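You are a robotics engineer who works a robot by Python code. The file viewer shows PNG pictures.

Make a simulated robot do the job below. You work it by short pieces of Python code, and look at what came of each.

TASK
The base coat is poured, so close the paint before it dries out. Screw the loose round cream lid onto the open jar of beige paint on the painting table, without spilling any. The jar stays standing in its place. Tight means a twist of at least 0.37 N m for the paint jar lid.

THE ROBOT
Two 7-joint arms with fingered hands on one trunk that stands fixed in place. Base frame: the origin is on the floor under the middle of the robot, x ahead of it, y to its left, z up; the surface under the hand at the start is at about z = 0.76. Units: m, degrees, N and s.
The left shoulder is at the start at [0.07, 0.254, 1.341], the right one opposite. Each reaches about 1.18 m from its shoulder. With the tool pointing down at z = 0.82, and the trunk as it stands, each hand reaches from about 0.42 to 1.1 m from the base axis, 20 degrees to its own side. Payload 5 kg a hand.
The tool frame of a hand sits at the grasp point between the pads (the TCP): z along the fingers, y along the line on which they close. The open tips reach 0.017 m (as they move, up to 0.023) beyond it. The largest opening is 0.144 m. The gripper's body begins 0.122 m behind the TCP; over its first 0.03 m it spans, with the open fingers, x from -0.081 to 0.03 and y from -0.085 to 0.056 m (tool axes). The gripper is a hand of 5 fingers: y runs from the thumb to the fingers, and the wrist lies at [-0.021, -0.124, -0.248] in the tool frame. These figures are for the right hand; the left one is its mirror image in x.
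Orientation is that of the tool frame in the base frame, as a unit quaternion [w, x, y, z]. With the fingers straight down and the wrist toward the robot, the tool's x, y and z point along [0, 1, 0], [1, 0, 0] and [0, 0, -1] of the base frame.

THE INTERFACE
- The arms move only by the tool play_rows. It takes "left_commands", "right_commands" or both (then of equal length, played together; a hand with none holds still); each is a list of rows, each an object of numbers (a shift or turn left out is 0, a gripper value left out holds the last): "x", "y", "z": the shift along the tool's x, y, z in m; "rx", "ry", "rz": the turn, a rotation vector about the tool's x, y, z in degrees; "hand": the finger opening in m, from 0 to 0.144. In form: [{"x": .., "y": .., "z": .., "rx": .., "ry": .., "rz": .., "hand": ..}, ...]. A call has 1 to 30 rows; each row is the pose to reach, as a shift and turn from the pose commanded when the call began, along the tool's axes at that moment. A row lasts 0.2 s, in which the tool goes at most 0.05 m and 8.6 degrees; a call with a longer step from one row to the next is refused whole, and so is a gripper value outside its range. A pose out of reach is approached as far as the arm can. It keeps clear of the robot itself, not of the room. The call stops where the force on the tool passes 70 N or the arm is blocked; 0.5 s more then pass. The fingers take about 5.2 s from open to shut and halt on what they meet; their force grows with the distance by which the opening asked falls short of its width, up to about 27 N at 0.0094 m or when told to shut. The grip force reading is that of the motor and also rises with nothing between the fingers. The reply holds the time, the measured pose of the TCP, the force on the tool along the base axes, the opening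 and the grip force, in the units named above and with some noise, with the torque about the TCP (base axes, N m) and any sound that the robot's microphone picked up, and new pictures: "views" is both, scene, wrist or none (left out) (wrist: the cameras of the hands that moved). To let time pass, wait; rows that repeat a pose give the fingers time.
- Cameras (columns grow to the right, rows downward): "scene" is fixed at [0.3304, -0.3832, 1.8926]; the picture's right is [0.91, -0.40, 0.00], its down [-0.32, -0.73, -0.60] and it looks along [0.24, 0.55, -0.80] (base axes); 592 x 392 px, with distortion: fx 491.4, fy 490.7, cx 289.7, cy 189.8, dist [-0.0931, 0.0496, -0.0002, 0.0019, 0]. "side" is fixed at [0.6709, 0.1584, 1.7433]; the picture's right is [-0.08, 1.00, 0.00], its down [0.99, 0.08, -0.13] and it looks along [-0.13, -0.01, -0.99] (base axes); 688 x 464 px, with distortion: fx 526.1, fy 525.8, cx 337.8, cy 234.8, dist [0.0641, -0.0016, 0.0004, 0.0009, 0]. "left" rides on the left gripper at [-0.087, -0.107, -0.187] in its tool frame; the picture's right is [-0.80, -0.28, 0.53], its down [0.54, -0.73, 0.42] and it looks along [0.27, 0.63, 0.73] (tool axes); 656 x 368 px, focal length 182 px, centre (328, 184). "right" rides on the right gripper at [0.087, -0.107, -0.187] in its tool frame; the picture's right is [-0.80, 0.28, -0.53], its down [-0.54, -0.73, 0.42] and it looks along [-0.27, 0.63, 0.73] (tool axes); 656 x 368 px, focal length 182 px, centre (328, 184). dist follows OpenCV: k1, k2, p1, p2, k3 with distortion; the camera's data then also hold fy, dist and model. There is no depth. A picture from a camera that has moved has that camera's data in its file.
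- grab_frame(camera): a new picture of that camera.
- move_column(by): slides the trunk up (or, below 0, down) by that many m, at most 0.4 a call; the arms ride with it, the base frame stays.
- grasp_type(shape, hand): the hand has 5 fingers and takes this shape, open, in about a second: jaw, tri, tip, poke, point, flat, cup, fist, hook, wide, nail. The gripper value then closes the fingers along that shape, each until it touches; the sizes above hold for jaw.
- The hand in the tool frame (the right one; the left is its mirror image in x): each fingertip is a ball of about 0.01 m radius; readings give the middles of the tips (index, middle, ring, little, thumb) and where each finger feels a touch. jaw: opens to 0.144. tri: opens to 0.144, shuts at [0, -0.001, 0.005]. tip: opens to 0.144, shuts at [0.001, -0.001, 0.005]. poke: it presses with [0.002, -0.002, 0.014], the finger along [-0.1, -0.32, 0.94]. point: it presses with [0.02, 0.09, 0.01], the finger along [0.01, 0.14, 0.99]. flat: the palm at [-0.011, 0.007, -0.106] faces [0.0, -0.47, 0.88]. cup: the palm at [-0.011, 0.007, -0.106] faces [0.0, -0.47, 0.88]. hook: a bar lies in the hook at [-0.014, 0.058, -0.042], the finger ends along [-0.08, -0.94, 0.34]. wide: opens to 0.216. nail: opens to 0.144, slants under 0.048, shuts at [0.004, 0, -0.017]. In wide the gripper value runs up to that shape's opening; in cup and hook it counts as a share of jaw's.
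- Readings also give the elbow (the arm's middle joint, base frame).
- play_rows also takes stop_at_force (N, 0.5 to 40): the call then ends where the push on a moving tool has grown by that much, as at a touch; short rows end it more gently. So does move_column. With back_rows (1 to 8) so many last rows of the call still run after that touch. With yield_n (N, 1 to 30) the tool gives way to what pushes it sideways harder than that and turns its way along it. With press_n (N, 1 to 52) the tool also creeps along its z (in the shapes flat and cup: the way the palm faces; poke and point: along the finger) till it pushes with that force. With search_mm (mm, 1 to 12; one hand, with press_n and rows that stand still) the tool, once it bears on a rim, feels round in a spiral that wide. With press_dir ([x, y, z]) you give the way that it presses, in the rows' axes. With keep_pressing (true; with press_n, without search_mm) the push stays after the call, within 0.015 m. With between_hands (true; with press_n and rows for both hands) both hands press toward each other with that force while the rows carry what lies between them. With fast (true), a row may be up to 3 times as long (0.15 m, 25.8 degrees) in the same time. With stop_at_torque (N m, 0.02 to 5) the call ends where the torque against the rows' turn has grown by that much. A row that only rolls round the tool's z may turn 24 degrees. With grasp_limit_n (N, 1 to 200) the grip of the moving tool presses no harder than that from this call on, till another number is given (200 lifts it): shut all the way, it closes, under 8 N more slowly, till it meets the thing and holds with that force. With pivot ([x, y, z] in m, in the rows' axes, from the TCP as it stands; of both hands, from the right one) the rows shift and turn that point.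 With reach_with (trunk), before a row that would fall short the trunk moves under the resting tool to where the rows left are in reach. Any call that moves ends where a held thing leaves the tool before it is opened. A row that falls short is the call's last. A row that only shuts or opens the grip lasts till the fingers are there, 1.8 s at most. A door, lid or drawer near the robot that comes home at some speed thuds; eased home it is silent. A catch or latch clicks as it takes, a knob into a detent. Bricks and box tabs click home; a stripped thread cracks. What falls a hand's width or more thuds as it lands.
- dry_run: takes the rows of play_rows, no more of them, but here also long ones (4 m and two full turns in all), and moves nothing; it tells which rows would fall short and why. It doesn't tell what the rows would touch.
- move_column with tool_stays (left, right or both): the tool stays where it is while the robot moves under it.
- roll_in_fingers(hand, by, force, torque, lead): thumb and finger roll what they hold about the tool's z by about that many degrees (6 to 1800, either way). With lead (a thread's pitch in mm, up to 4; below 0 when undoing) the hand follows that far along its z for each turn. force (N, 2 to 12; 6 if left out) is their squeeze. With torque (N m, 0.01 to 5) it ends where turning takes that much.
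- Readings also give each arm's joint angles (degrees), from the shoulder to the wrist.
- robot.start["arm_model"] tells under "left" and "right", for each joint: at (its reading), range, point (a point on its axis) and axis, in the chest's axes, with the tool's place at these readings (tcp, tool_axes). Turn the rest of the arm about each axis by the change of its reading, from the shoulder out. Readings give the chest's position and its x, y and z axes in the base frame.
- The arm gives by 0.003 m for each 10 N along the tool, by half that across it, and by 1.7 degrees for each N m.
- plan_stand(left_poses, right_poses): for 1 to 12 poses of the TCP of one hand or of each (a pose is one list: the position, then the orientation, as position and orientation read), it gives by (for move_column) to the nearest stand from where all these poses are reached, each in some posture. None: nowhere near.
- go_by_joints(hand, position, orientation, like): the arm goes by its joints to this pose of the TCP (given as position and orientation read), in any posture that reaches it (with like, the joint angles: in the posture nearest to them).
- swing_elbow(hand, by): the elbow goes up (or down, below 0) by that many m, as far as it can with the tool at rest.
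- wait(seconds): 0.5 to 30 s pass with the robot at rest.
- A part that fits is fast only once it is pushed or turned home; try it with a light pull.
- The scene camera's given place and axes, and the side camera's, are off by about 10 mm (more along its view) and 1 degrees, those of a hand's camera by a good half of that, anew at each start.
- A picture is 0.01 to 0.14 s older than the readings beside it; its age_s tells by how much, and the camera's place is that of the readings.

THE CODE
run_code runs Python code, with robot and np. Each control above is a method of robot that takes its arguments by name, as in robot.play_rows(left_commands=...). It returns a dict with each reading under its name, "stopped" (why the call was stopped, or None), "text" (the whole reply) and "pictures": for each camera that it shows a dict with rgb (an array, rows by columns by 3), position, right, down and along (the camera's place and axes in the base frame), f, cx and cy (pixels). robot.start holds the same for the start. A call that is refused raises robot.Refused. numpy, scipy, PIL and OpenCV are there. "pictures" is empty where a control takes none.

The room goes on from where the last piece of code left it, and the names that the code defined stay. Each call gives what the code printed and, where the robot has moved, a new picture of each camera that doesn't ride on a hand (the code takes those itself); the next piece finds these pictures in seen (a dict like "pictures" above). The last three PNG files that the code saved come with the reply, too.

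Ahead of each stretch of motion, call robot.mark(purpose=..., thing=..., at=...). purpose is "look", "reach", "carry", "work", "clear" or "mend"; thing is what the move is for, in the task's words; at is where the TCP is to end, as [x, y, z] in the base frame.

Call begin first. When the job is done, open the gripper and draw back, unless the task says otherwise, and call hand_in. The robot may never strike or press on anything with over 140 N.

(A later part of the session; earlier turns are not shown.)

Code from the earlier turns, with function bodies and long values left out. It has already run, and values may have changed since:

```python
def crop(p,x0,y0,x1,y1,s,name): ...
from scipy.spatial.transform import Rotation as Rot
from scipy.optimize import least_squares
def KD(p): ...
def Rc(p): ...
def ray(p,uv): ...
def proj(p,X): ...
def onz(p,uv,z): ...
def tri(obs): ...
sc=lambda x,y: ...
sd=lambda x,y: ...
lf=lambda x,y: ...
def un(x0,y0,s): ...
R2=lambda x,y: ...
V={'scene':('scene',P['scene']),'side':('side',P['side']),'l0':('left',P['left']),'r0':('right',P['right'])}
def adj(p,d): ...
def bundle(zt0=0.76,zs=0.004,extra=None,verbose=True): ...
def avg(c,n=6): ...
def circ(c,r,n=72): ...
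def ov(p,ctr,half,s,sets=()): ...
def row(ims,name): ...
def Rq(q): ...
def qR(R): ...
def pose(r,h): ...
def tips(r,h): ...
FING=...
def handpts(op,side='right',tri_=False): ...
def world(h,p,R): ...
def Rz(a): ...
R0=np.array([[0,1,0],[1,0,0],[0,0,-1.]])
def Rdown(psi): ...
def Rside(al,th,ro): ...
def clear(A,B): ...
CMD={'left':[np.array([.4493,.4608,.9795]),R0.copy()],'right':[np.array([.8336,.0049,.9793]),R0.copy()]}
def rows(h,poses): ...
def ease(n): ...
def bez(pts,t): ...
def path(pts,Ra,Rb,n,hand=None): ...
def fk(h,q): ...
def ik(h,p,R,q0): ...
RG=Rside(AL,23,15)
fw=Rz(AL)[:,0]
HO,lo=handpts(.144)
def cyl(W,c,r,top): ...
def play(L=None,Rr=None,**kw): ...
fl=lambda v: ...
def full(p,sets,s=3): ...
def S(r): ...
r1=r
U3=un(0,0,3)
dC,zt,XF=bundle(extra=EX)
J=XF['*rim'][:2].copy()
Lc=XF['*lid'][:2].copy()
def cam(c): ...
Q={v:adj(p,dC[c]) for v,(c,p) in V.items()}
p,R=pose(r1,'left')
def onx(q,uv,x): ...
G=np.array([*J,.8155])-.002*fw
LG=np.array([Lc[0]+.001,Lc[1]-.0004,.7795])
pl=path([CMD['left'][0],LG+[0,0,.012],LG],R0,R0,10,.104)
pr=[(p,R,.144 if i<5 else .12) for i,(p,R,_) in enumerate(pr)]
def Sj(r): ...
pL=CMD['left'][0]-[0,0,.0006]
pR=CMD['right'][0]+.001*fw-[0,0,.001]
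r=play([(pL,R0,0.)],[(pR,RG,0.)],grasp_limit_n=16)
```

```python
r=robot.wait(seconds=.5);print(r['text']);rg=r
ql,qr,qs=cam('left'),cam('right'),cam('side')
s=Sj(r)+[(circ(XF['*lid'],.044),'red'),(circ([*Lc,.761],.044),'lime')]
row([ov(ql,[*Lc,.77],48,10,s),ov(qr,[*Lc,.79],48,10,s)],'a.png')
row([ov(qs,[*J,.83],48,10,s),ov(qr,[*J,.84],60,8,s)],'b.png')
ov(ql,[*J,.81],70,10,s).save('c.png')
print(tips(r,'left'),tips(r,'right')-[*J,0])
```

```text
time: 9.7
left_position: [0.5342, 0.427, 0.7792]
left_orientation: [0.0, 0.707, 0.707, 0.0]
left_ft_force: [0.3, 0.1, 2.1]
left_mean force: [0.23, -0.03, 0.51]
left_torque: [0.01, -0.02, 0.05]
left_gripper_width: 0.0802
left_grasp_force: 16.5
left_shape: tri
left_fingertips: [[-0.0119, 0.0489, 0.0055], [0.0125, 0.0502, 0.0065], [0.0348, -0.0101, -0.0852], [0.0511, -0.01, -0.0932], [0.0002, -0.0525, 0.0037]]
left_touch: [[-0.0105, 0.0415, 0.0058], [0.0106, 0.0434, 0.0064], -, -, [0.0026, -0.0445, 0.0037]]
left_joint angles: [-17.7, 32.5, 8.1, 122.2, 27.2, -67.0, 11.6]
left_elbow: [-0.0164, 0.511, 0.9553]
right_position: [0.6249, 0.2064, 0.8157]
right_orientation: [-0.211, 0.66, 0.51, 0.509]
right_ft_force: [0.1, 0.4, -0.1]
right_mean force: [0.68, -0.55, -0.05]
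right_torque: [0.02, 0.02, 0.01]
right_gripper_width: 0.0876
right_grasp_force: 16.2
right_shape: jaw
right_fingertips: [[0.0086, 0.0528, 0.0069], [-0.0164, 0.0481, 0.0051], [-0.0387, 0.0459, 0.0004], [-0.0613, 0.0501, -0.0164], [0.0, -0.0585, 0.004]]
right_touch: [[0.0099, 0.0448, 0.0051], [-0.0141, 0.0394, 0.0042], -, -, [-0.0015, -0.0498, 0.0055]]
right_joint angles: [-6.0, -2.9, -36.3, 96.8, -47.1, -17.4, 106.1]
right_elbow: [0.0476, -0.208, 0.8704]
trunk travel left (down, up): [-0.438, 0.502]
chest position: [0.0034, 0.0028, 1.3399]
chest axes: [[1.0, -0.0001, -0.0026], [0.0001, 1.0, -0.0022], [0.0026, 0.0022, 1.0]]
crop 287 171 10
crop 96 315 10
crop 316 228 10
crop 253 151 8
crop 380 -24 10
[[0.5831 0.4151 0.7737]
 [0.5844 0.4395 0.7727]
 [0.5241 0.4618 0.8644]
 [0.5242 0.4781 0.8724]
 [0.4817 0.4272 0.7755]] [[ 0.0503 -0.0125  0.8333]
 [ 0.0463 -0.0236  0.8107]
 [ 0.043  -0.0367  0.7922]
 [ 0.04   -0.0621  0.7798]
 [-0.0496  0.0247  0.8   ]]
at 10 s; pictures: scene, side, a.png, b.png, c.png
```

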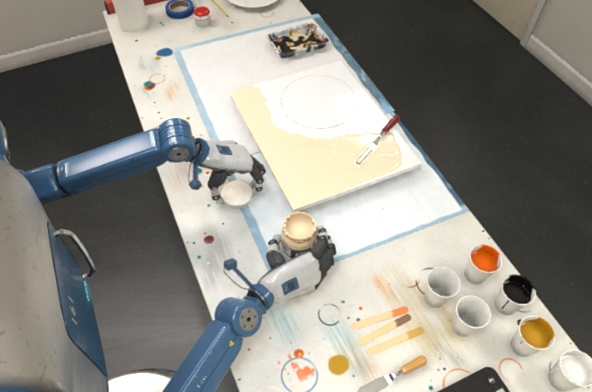

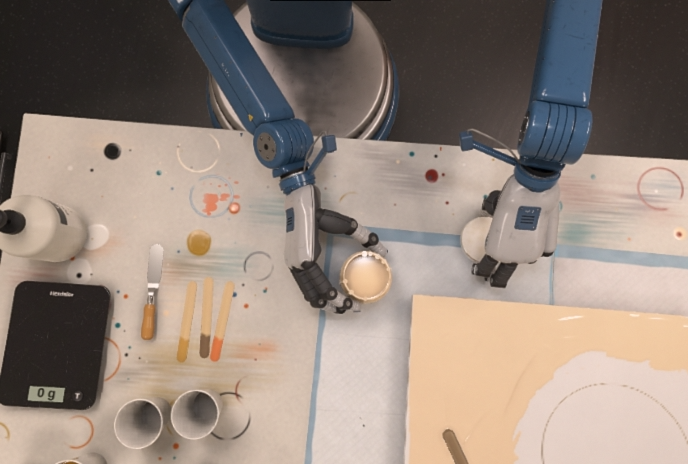

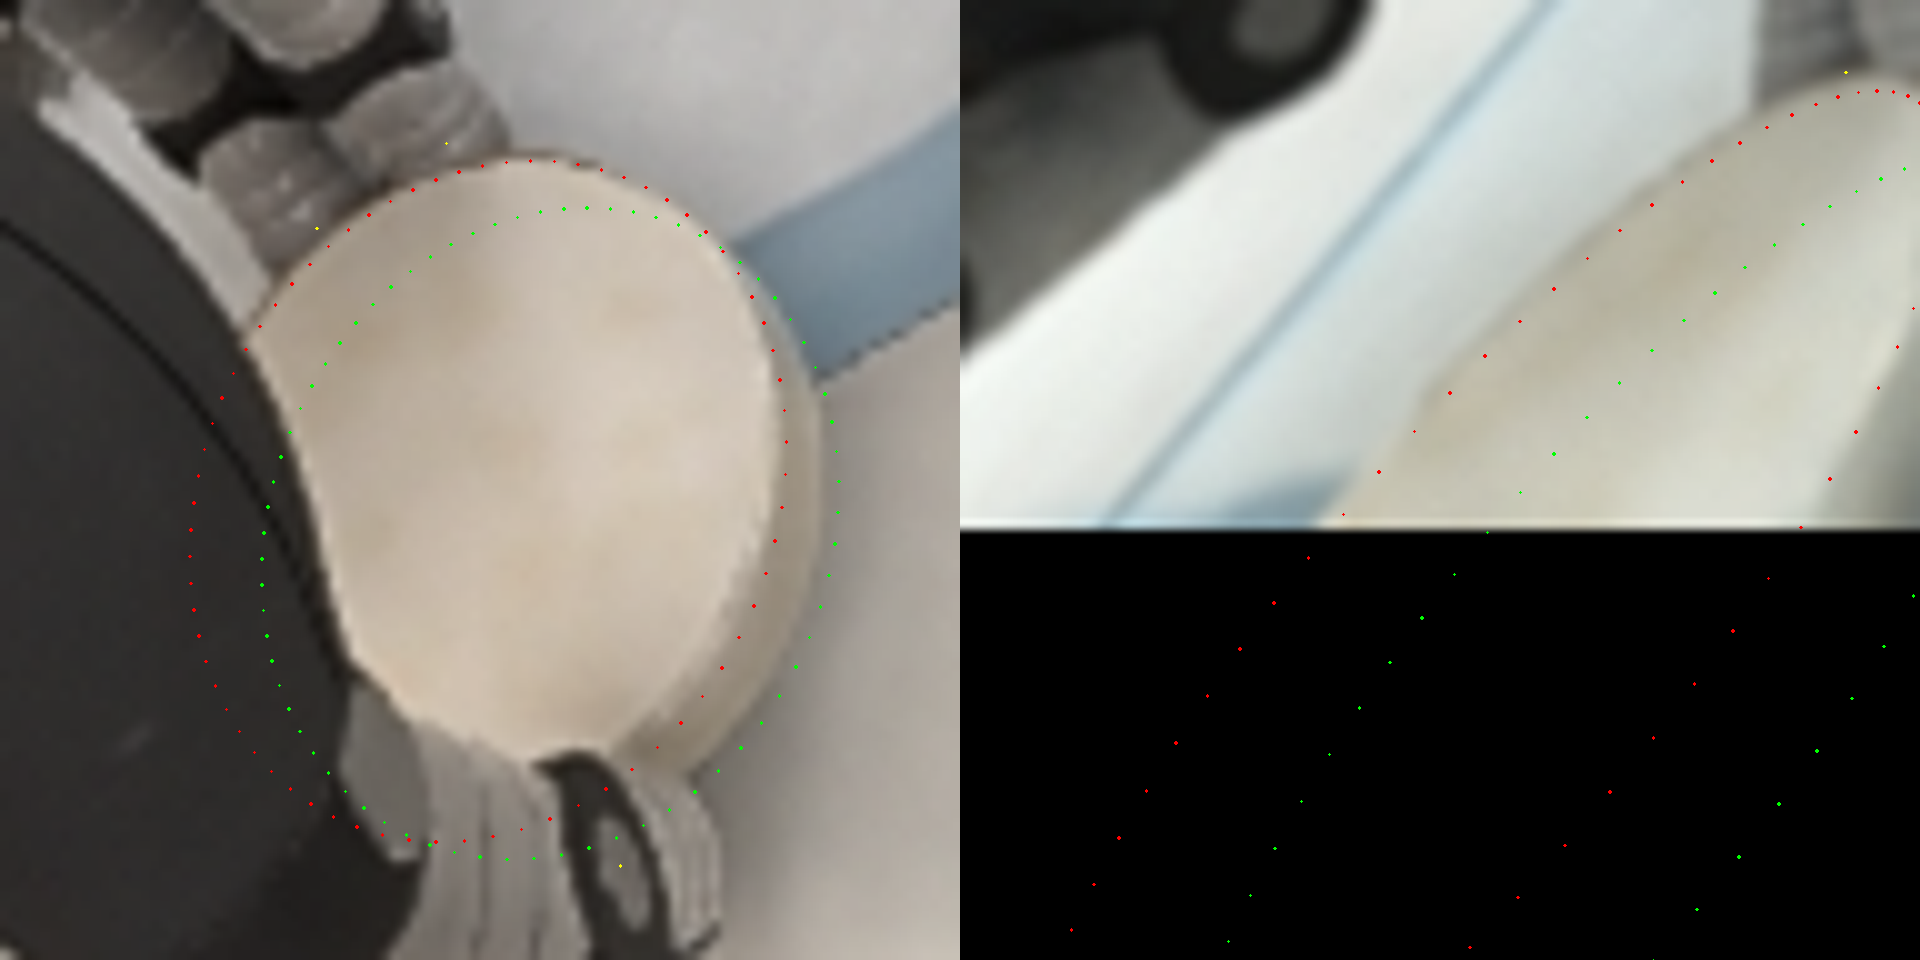

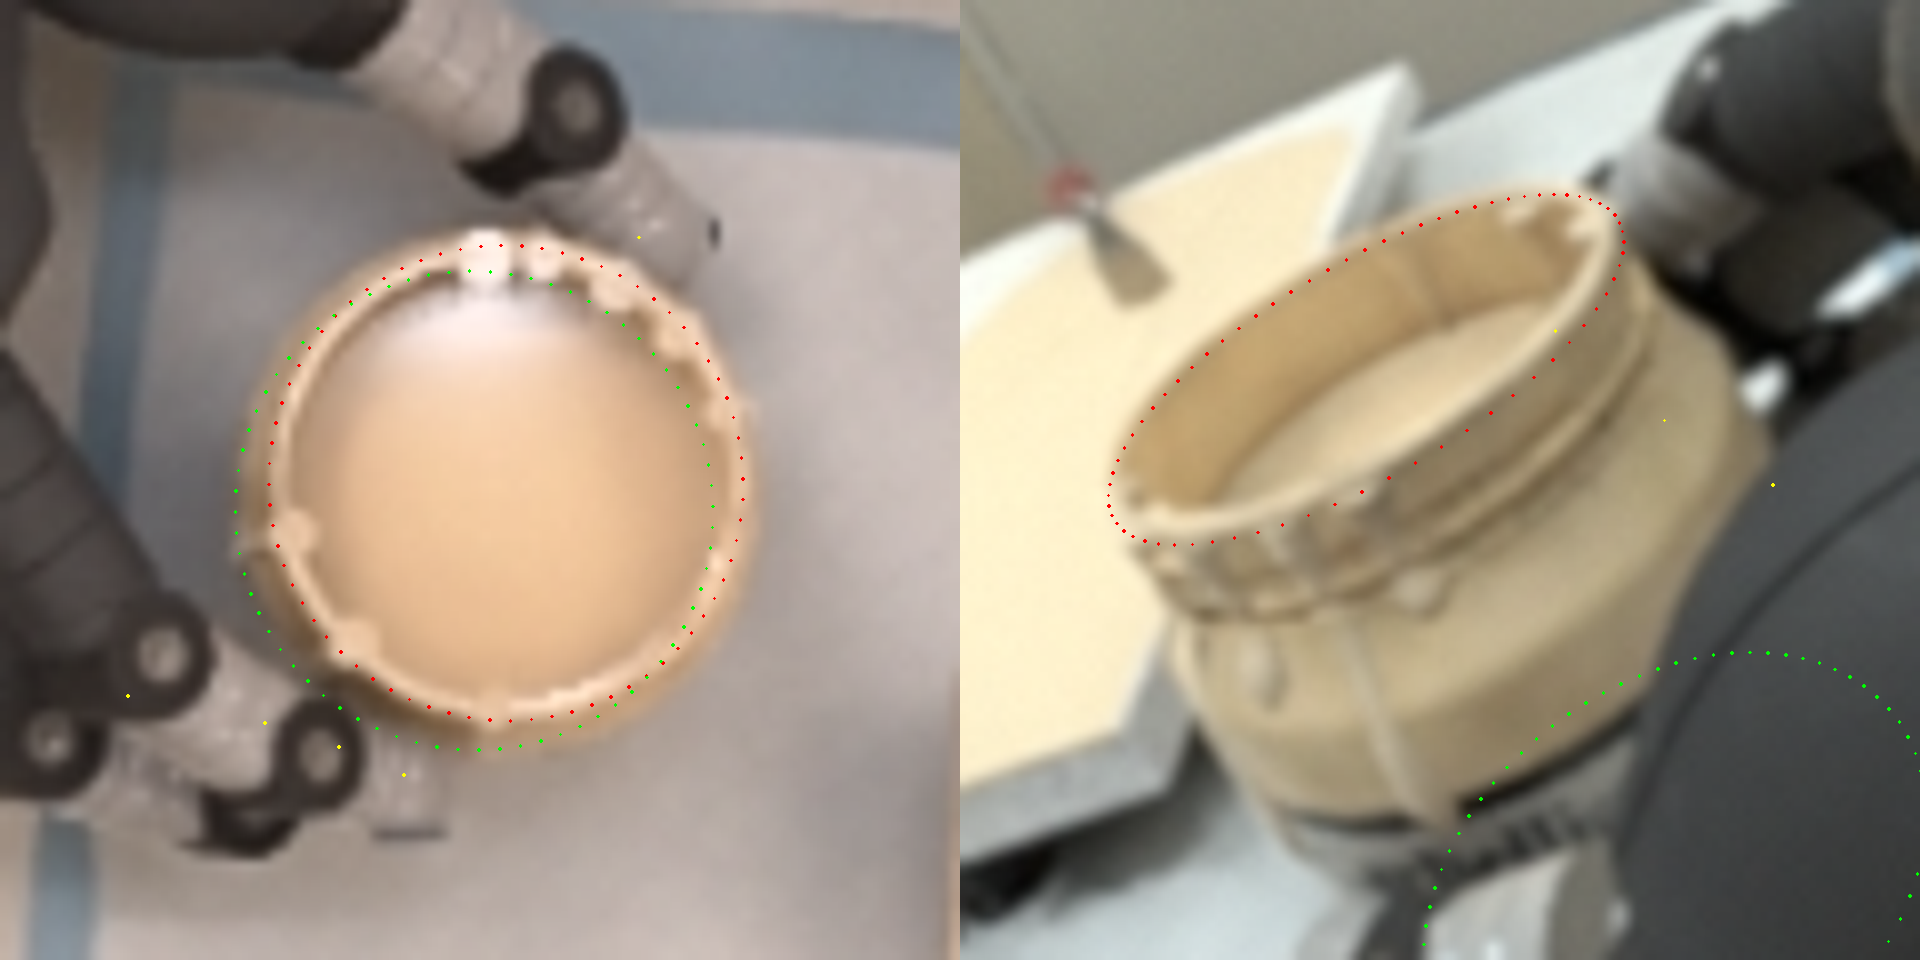

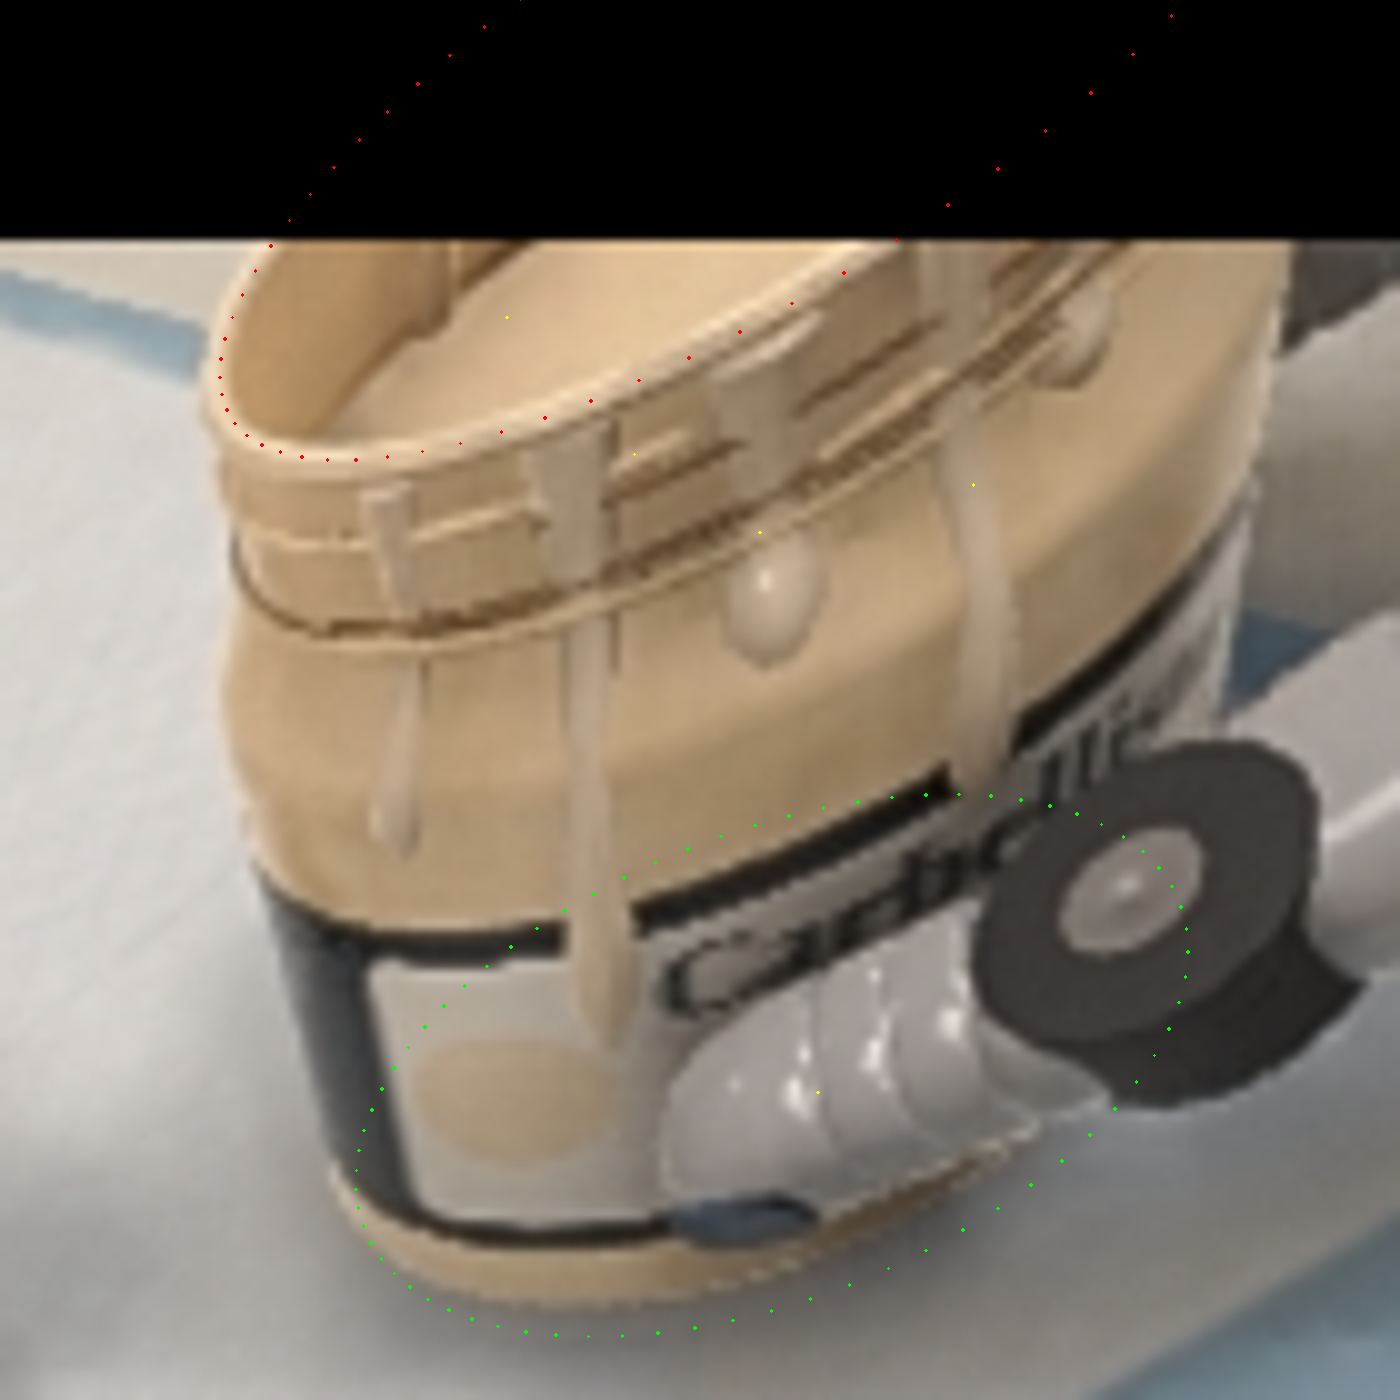

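```python
def handpts2(tp,side,tri_=False):
    tp=np.array(tp,float).copy()
    if side=='left': tp[:,0]*=-1
    out=[];lab=[]
    def seg(a,b,n,l):
        for t in np.linspace(0,1,n): out.append(np.array(a)*(1-t)+np.array(b)*t);lab.append(l)
    for t,(k,v) in zip(tp,FING.items()):
        v=np.array(v,float);v[0,:3]=t
        if k=='i': v[1,:3]=(t[0],.5*t[1]+.034,-.016);v[2,:3]=(t[0]+.002,.065,-.053)
        if k=='m': v[1,:3]=(t[0],.7*t[1]+.033,-.017);v[2,:3]=(t[0],.082,-.055)
        if k=='t': v[1,:3]=(.003,.5*t[1]-.035,-.025);v[2,1:3]=(-.067,-.081)
        if k in'rl':
            if tri_: v[1,1:3]=(.01,-.06);v[2,1:3]=(.04,-.055)
            else: v[1,1]=t[1]+.012
        for i in range(3): seg(v[i],v[i+1],8,k+str(i))
    for x in(.008,-.016,-.04,-.06): seg((x,.025,-.12,.022),(x*.8-.004,-.06,-.18,.026),6,'palm')
    seg((-.021,-.085,-.2,.045),(-.021,-.124,-.248,.06),3,'wrist');seg((.087,-.107,-.187,.025),(.02,-.1,-.215,.015),4,'cam')
    o=np.array(out)
    if side=='left': o[:,0]*=-1
    return o,lab
HR,lr=handpts2(rg['right_fingertips'],'right');WR=world(HR,*pose(rg,'right'))
HLc,ll=handpts2(rg['left_fingertips'],'left',True)
t=np.array(rg['left_fingertips']);t[:2,1]=.06;t[4,1]=-.06;HLo,_=handpts2(t,'left',True)
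OFF=np.array([.003,-.0005,0])
def Lpose(ps,z,c=None):
    R=Rdown(ps);c=J if c is None else c;return np.array([*c,z])-R@OFF,R
b=un(316,228,10)
print('PIP top',tri([(qs,b(160,655)),(qr,un(253,151,8)(1710-960,68))]),WR[lr.index('i2')],'DIP',onz(qs,b(318,755),.853),WR[lr.index('i1')],'cam',WR[lr.index('cam')])
q=np.array(rg['left_joint angles'])
for ps in list(range(-30,101,10)):
    p,R=Lpose(ps,.868);o=[]
    for H in(HLc,HLo):
        d,i,j=clear(WR,world(H,p,R));o+=[int(d*1000),lr[i],ll[j]]
    q,e=ik('left',p,R,q);pts=fk('left',q)[2]
    fa=np.array([[*(pts[3]*(1-t)+pts[5]*t),.055] for t in np.linspace(0,1,20)])
    print(ps,o,'forearm',int(1000*clear(WR,fa)[0]),q.round(),round(e,1))
print(robot.dry_run(left_commands=rows('left',[Lpose(0,.86,Lc),Lpose(50,.91),Lpose(60,.87),Lpose(70,.87),Lpose(80,.87),Lpose(30,.87),Lpose(0,.87),Lpose(-10,.87),Lpose(-20,.87)]))['text'])
```

```text
PIP top (array([0.6579, 0.151 , 0.8719]), [0.0008, 0.0008]) [0.658  0.1436 0.8616 0.0125] DIP [0.6723 0.1797 0.853 ] [0.6709 0.174  0.8442 0.011 ] cam [0.441  0.1388 0.9405 0.025 ]
-30 [-6, 'i1', 'i0', -9, 'i1', 'i0'] forearm 147 [ 10.  26. -14. 120.  33. -83.  -2.] 0.0
-20 [-3, 'i1', 'i0', -3, 'i1', 'i0'] forearm 130 [  8.  23. -14. 122.  24. -85.   7.] 0.0
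-10 [0, 'i0', 'i0', 1, 'i0', 'i0'] forearm 113 [  8.  20. -14. 123.  15. -87.  14.] 0.0
0 [4, 'i0', 'i0', 7, 'i0', 'i0'] forearm 96 [  7.  17. -15. 124.   7. -91.  21.] 0.0
10 [8, 'i0', 'i0', 12, 'i0', 'i0'] forearm 79 [  7.  13. -16. 124.  -2. -94.  28.] 0.0
20 [12, 'i0', 'i0', 16, 'i0', 'i0'] forearm 64 [  8.  10. -17. 123. -10. -97.  35.] 0.0
30 [17, 'i0', 'i0', 22, 'i0', 'i0'] forearm 48 [   8.    7.  -17.  122.  -18. -101.   41.] 0.0
40 [23, 'i0', 'i0', 26, 'palm', 't0'] forearm 35 [   9.    4.  -18.  120.  -25. -105.   47.] 0.0
50 [21, 'palm', 't0', 18, 'palm', 't0'] forearm 23 [  10.    1.  -18.  117.  -31. -109.   53.] 0.0
60 [14, 'i2', 't0', 11, 'i2', 't0'] forearm 12 [  12.   -2.  -18.  114.  -37. -112.   59.] 0.0
70 [7, 'i2', 't0', 3, 'i2', 't0'] forearm 4 [  13.   -6.  -16.  111.  -44. -115.   64.] 0.0
80 [2, 'i2', 't0', -2, 'i2', 't0'] forearm 6 [  14.  -12.  -11.  108.  -52. -115.   67.] 0.0
90 [0, 'i2', 't0', -6, 'i2', 't0'] forearm 14 [  15.  -18.   -6.  105.  -60. -115.   71.] 0.0
100 [-2, 'i2', 't0', -9, 'i2', 't0'] forearm 25 [  17.  -23.   -1.  101.  -66. -115.   77.] 1.9
every row is in reach
left fingertips at the last pose, as now bent (base frame): [[0.665, 0.176, 0.863], [0.674, 0.198, 0.863], [0.625, 0.24, 0.954], [0.63, 0.256, 0.962], [0.573, 0.222, 0.865]]
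at 10 s; pictures: scene, side
```

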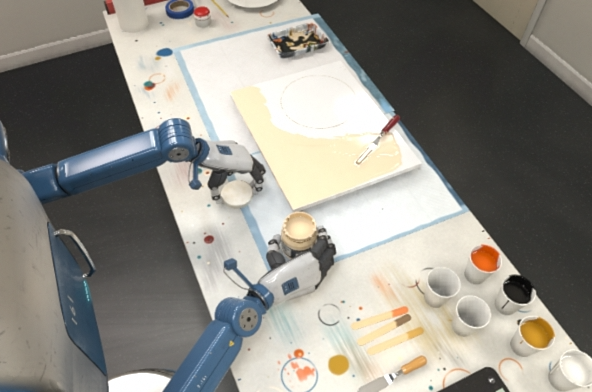

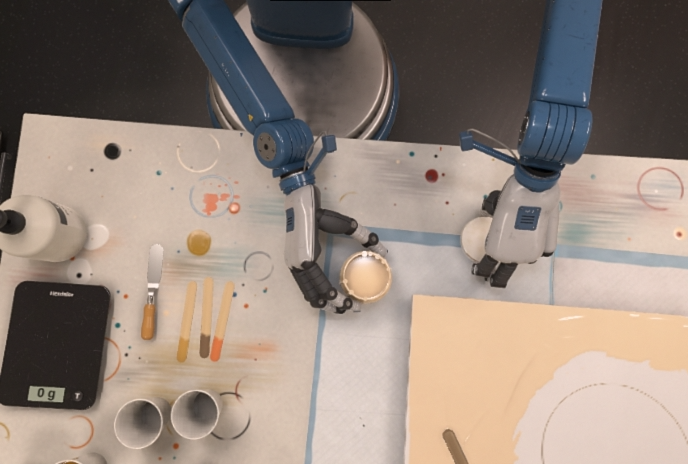

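```python
CMD['left'][0]=pose(rg,'left')[0]
pT,RT=Lpose(58,.894)
p0=CMD['left'][0]
pl=path([p0,p0+[0,0,.10],p0+[.01,-.03,.17],pT+[0,.02,.065],pT],R0,RT,18)
for p,R,_ in pl:
    W=world(HLc,p,R);lid=np.c_[circ([*p[:2],p[2]-.018],.044),np.zeros(72)]
    d=(cyl(W,J,.045,.865),cyl(lid,J,.045,.865),clear(WR,W)[0])
    assert min(d)>.008,(p,d)
robot.mark(purpose='carry',thing='cream lid',at=fl(Lpose(58,.873)[0]))
r=play(pl);rh=r
def look(r,top=.001,J_=None):
    global ql,qr,qs,qc
    ql,qr,qs,qc=cam('left'),cam('right'),cam('side'),cam('scene');p,R=pose(r,'left')
    s=[(circ([*J,.865],.04),'red'),(circ([*J,.834],.045),'blue'),(p+circ(OFF+[0,0,top],.044)@R.T,'lime'),(p+circ(OFF+[0,0,top+.0165],.044)@R.T,'cyan')]
    row([ov(ql,[*J,.86],48,10,s),ov(qr,[*J,.87],60,8,s)],'a.png')
    row([ov(ql,[*J,.86],48,10),ov(qr,[*J,.87],60,8)],'b.png')
    row([ov(qs,[*J,.87],60,8,s),ov(qc,[J[0]-.08,J[1]-.03,.92],80,6)],'c.png')
look(r)
```

```text
time: 13.8
left_position: [0.6255, 0.205, 0.8927]
left_orientation: [-0.002, 0.277, 0.961, -0.001]
left_ft_force: [-0.4, -0.3, 0.4]
left_torque: [0.06, 0.02, 0.05]
left_gripper_width: 0.0801
left_grasp_force: 16.1
left_shape: tri
left_fingertips: [[-0.0119, 0.0489, 0.0055], [0.0133, 0.0502, 0.0062], [0.0358, -0.0057, -0.0936], [0.0528, -0.0079, -0.1007], [0.0002, -0.0525, 0.0037]]
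left_touch: [[-0.0105, 0.0425, 0.0056], [0.0115, 0.0433, 0.0063], -, -, [0.0023, -0.0444, 0.0038]]
left_joint angles: [13.1, -1.0, -18.4, 117.3, -36.4, -115.2, 55.9]
left_elbow: [0.2086, 0.2312, 0.8936]
right_position: [0.6248, 0.2064, 0.8157]
right_orientation: [-0.212, 0.661, 0.509, 0.509]
right_ft_force: [0.1, 0.0, -0.6]
right_torque: [0.02, 0.1, 0.03]
right_gripper_width: 0.0849
right_grasp_force: 16.0
right_shape: jaw
right_fingertips: [[0.0087, 0.0503, 0.0066], [-0.0158, 0.0472, 0.0055], [-0.0392, 0.0442, -0.0005], [-0.0617, 0.0479, -0.0176], [0.0006, -0.0567, 0.0046]]
right_touch: [[0.0096, 0.0446, 0.0054], [-0.0144, 0.0394, 0.0038], -, -, [-0.0021, -0.0484, 0.0062]]
right_joint angles: [-6.1, -2.9, -36.4, 96.8, -47.0, -17.6, 106.1]
right_elbow: [0.0476, -0.208, 0.8704]
left joints allow a turn about the tool's z of: [300.0, 0.0]
trunk travel left (down, up): [-0.438, 0.502]
chest position: [0.0051, 0.0022, 1.3409]
chest axes: [[1.0, 0.0, -0.0037], [0.0, 1.0, -0.0007], [0.0037, 0.0007, 1.0]]
crop 294 177 10
crop 240 129 8
crop 294 177 10
crop 240 129 8
crop 306 215 8
crop 193 154 6
at 14 s; pictures: scene, side, a.png, b.png, c.png
```

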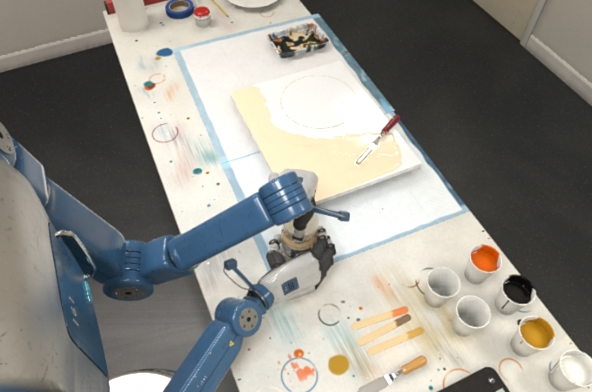

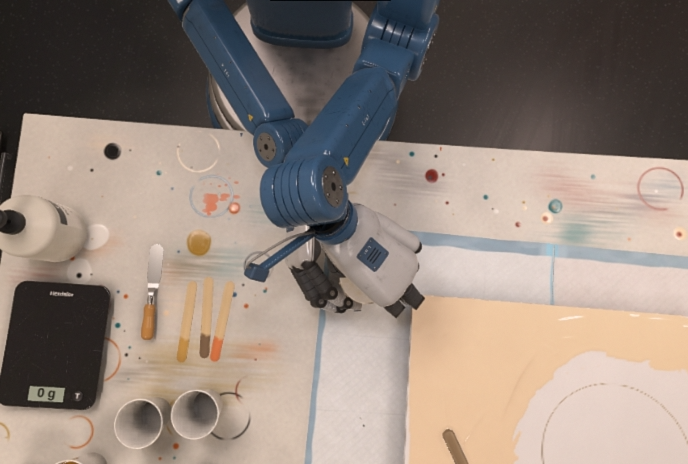

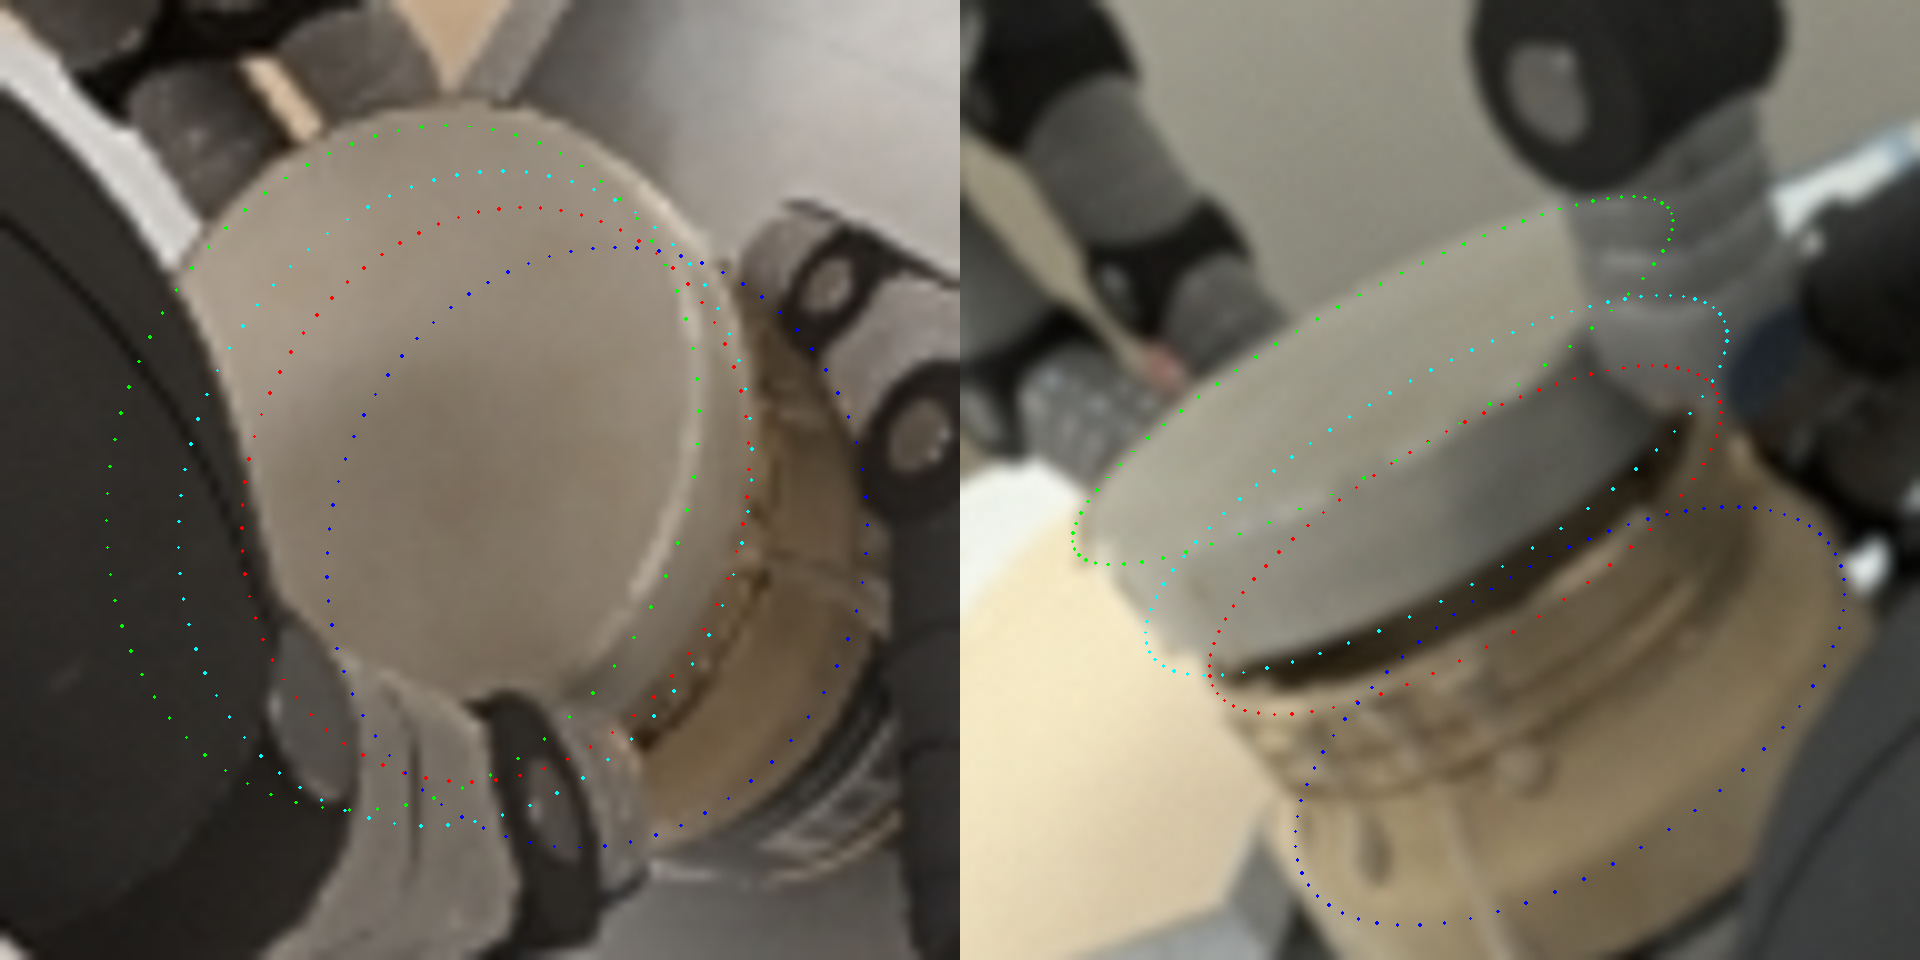

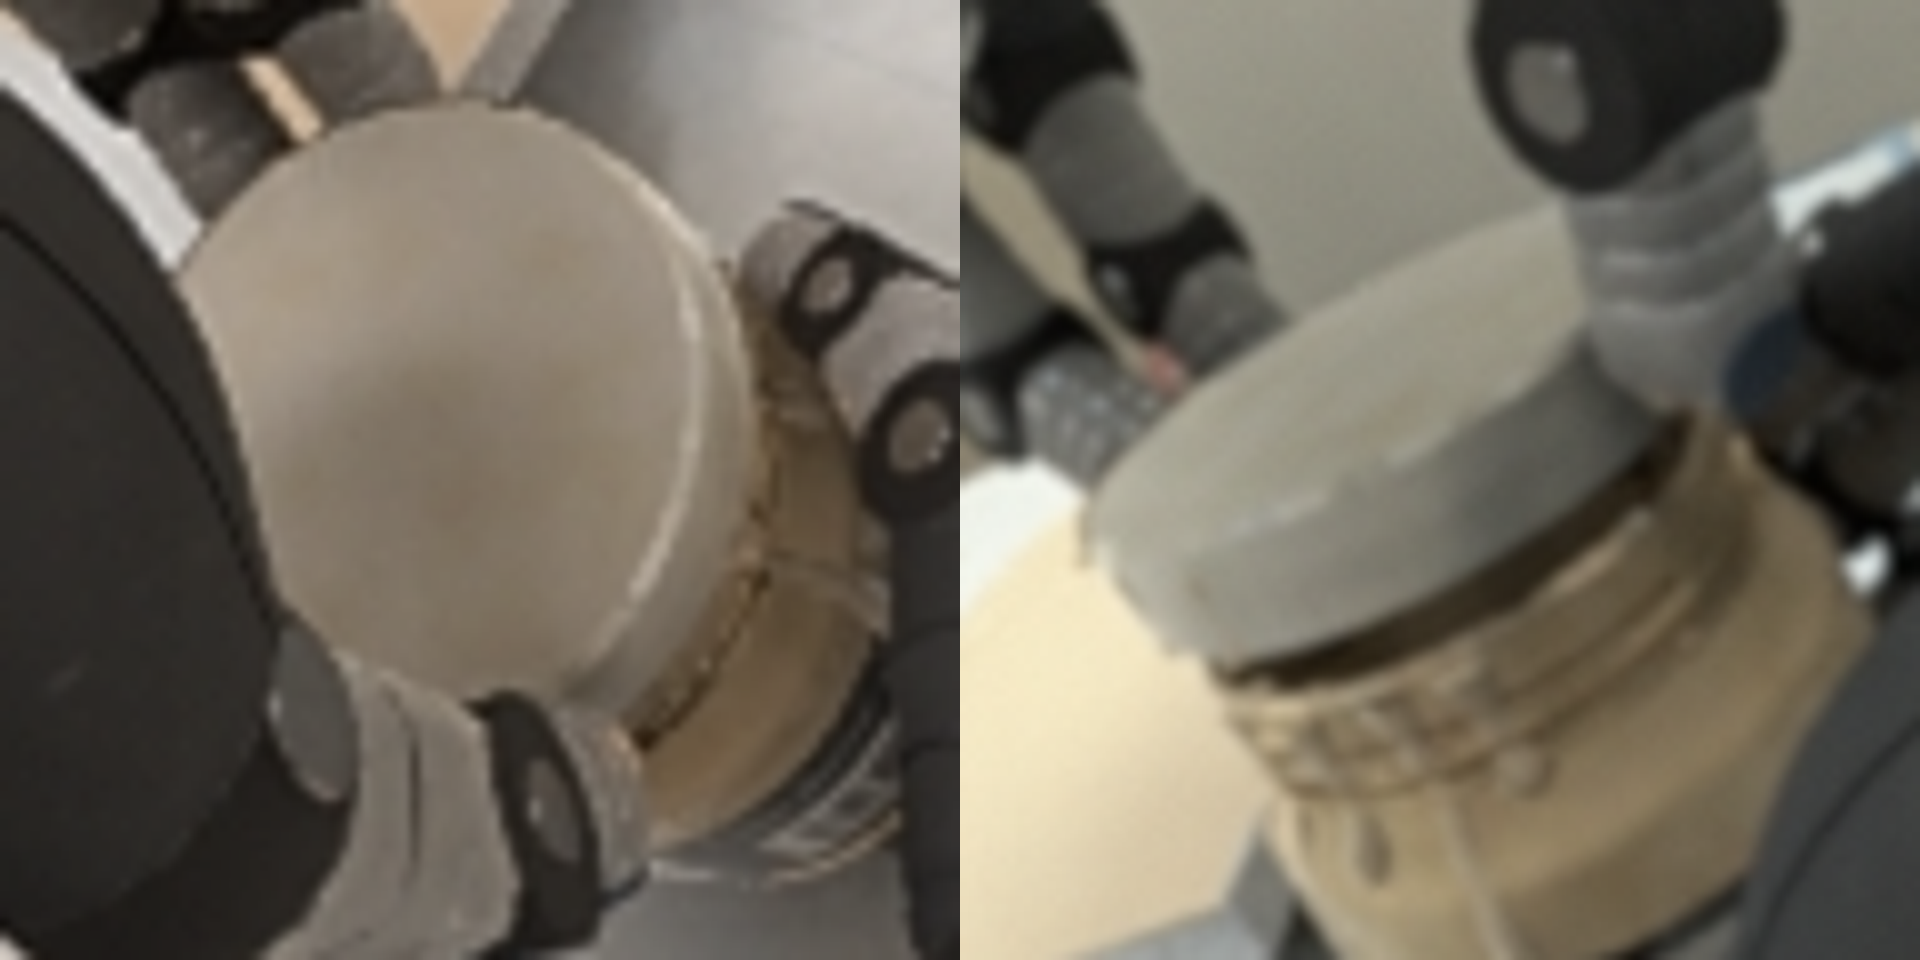

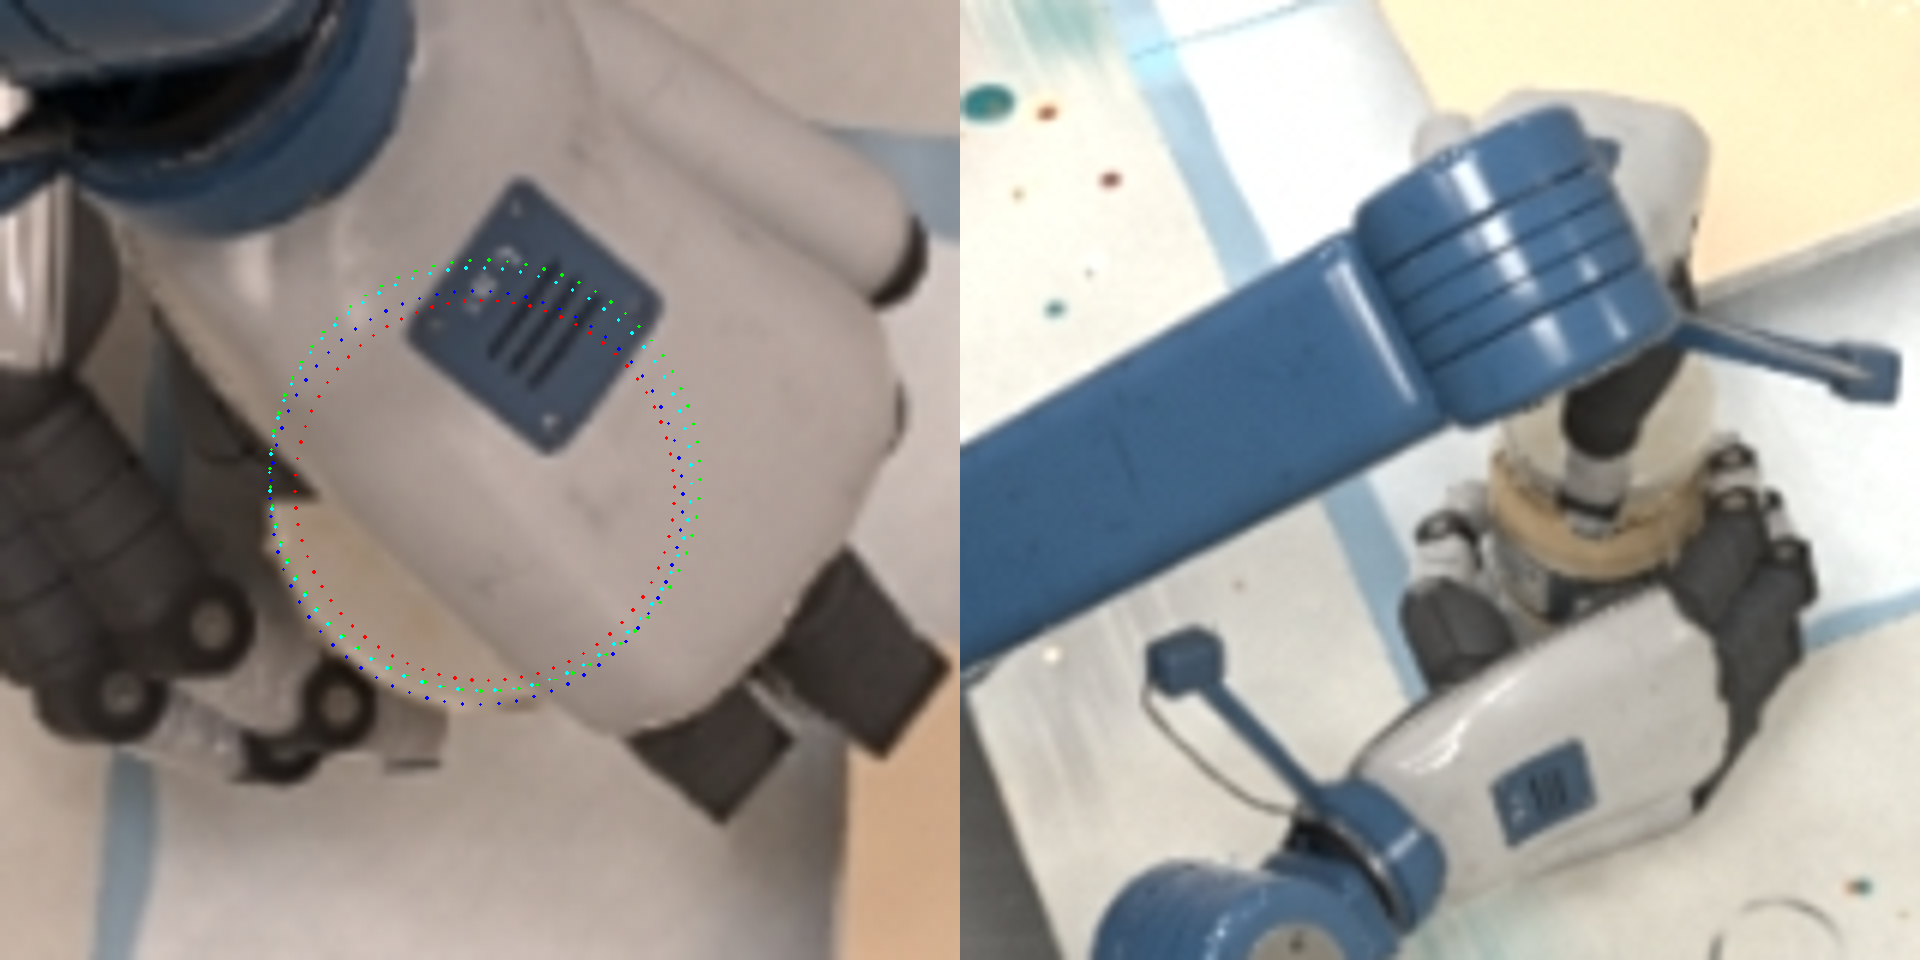

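```python
A=un(294,177,10);B0=un(240,129,8);B=lambda x,y:B0(x-960,y)
def cdist(q,X,uvs):
    u=proj(q,X);o=[];c=u.mean(0)
    for w in uvs:
        w=np.array(w);i=np.linalg.norm(u-w,axis=1).argmin();t=u[(i+1)%len(u)]-u[i-1];n=np.array([t[1],-t[0]])/np.linalg.norm(t)
        if n@(u[i]-c)<0:n=-n
        o.append(n@(w-u[i]))
    return o
def lidc(x,dz,rad):
    Rt=Rot.from_rotvec([x[3],x[4],0]).as_matrix();return x[:3]+circ([0,0,dz],rad,360)@Rt.T
obs=[(ql,0,[A(*u) for u in[(180,272),(210,220),(250,180),(300,148),(350,122),(400,108),(450,102),(500,105),(550,122),(600,152),(695,310),(703,400),(693,480),(665,560),(624,630)]]),
(ql,1,[A(*u) for u in[(735,310),(753,390),(752,470),(735,550),(702,625),(665,678)]]),
(qr,0,[B(*u) for u in[(1100,487),(1140,435),(1200,382),(1290,322),(1380,272),(1470,232),(1550,205),(1260,532),(1340,497),(1420,459),(1500,410),(1570,355)]]),
(qr,1,[B(*u) for u in[(1190,657),(1250,668),(1320,652),(1400,620),(1480,582),(1560,530),(1620,482),(1665,430)]])]
def f(x): return np.concatenate([cdist(q,lidc(x,-k*x[6],x[5]),u) for q,k,u in obs])
s=least_squares(f,[*J,.892,0,0,.044,.016],x_scale=[.001]*3+[.02]*2+[.001]*2);x=s.x
print('lid',x[:3],np.degrees(x[3:5]),x[5:],np.std(s.fun),np.sqrt(np.diag(np.linalg.inv(s.jac.T@s.jac)))*.4)
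p,R=pose(rh,'left');print('in tool',R.T@(x[:3]-p),'rel jar',x[:2]-J)
B1=lambda a,b:un(253,151,8)(a-960,b)
rim=[B1(*u) for u in[(1110,490),(1150,408),(1240,322),(1330,262),(1430,215),(1540,186),(1600,195),(1624,240),(1590,310),(1510,385),(1420,448),(1330,495),(1240,530),(1160,538)]]
g=lambda y:np.r_[cdist(qr,circ(y[:3],y[3],360),rim),(y[3]-.0400)/.0002]
s2=least_squares(g,[*J,.865,.04],x_scale=.001);print('rim in right cam',s2.x,np.std(s2.fun))
ss=[(lidc(x,0,x[5])[::5],'lime'),(lidc(x,-x[6],x[5])[::5],'cyan'),(circ([*J,.8655],.04),'red'),(circ([*J,.815],.045),'blue'),(circ([*J,.772],.045),'yellow'),(np.array(list(XF.values())),'magenta')]
row([ov(ql,[*J,.84],60,8,ss),ov(qr,[*J,.85],69,7,ss)],'a.png')
full(ql,ss).save('b.png')
```

```text
lid [0.6262 0.2074 0.8912] [ 0.9998 -1.9515] [0.0435 0.0163] 0.23179891856109855 [0.0003 0.0002 0.0002 0.0048 0.004  0.0002 0.0002]
in tool [0.0007 0.0025 0.0015] rel jar [ 0.0019 -0.0003]
rim in right cam [0.6237 0.2066 0.8654 0.04  ] 0.18864791060893948
crop 289 168 8
crop 239 134 7
at 14 s; pictures: a.png, b.png
```

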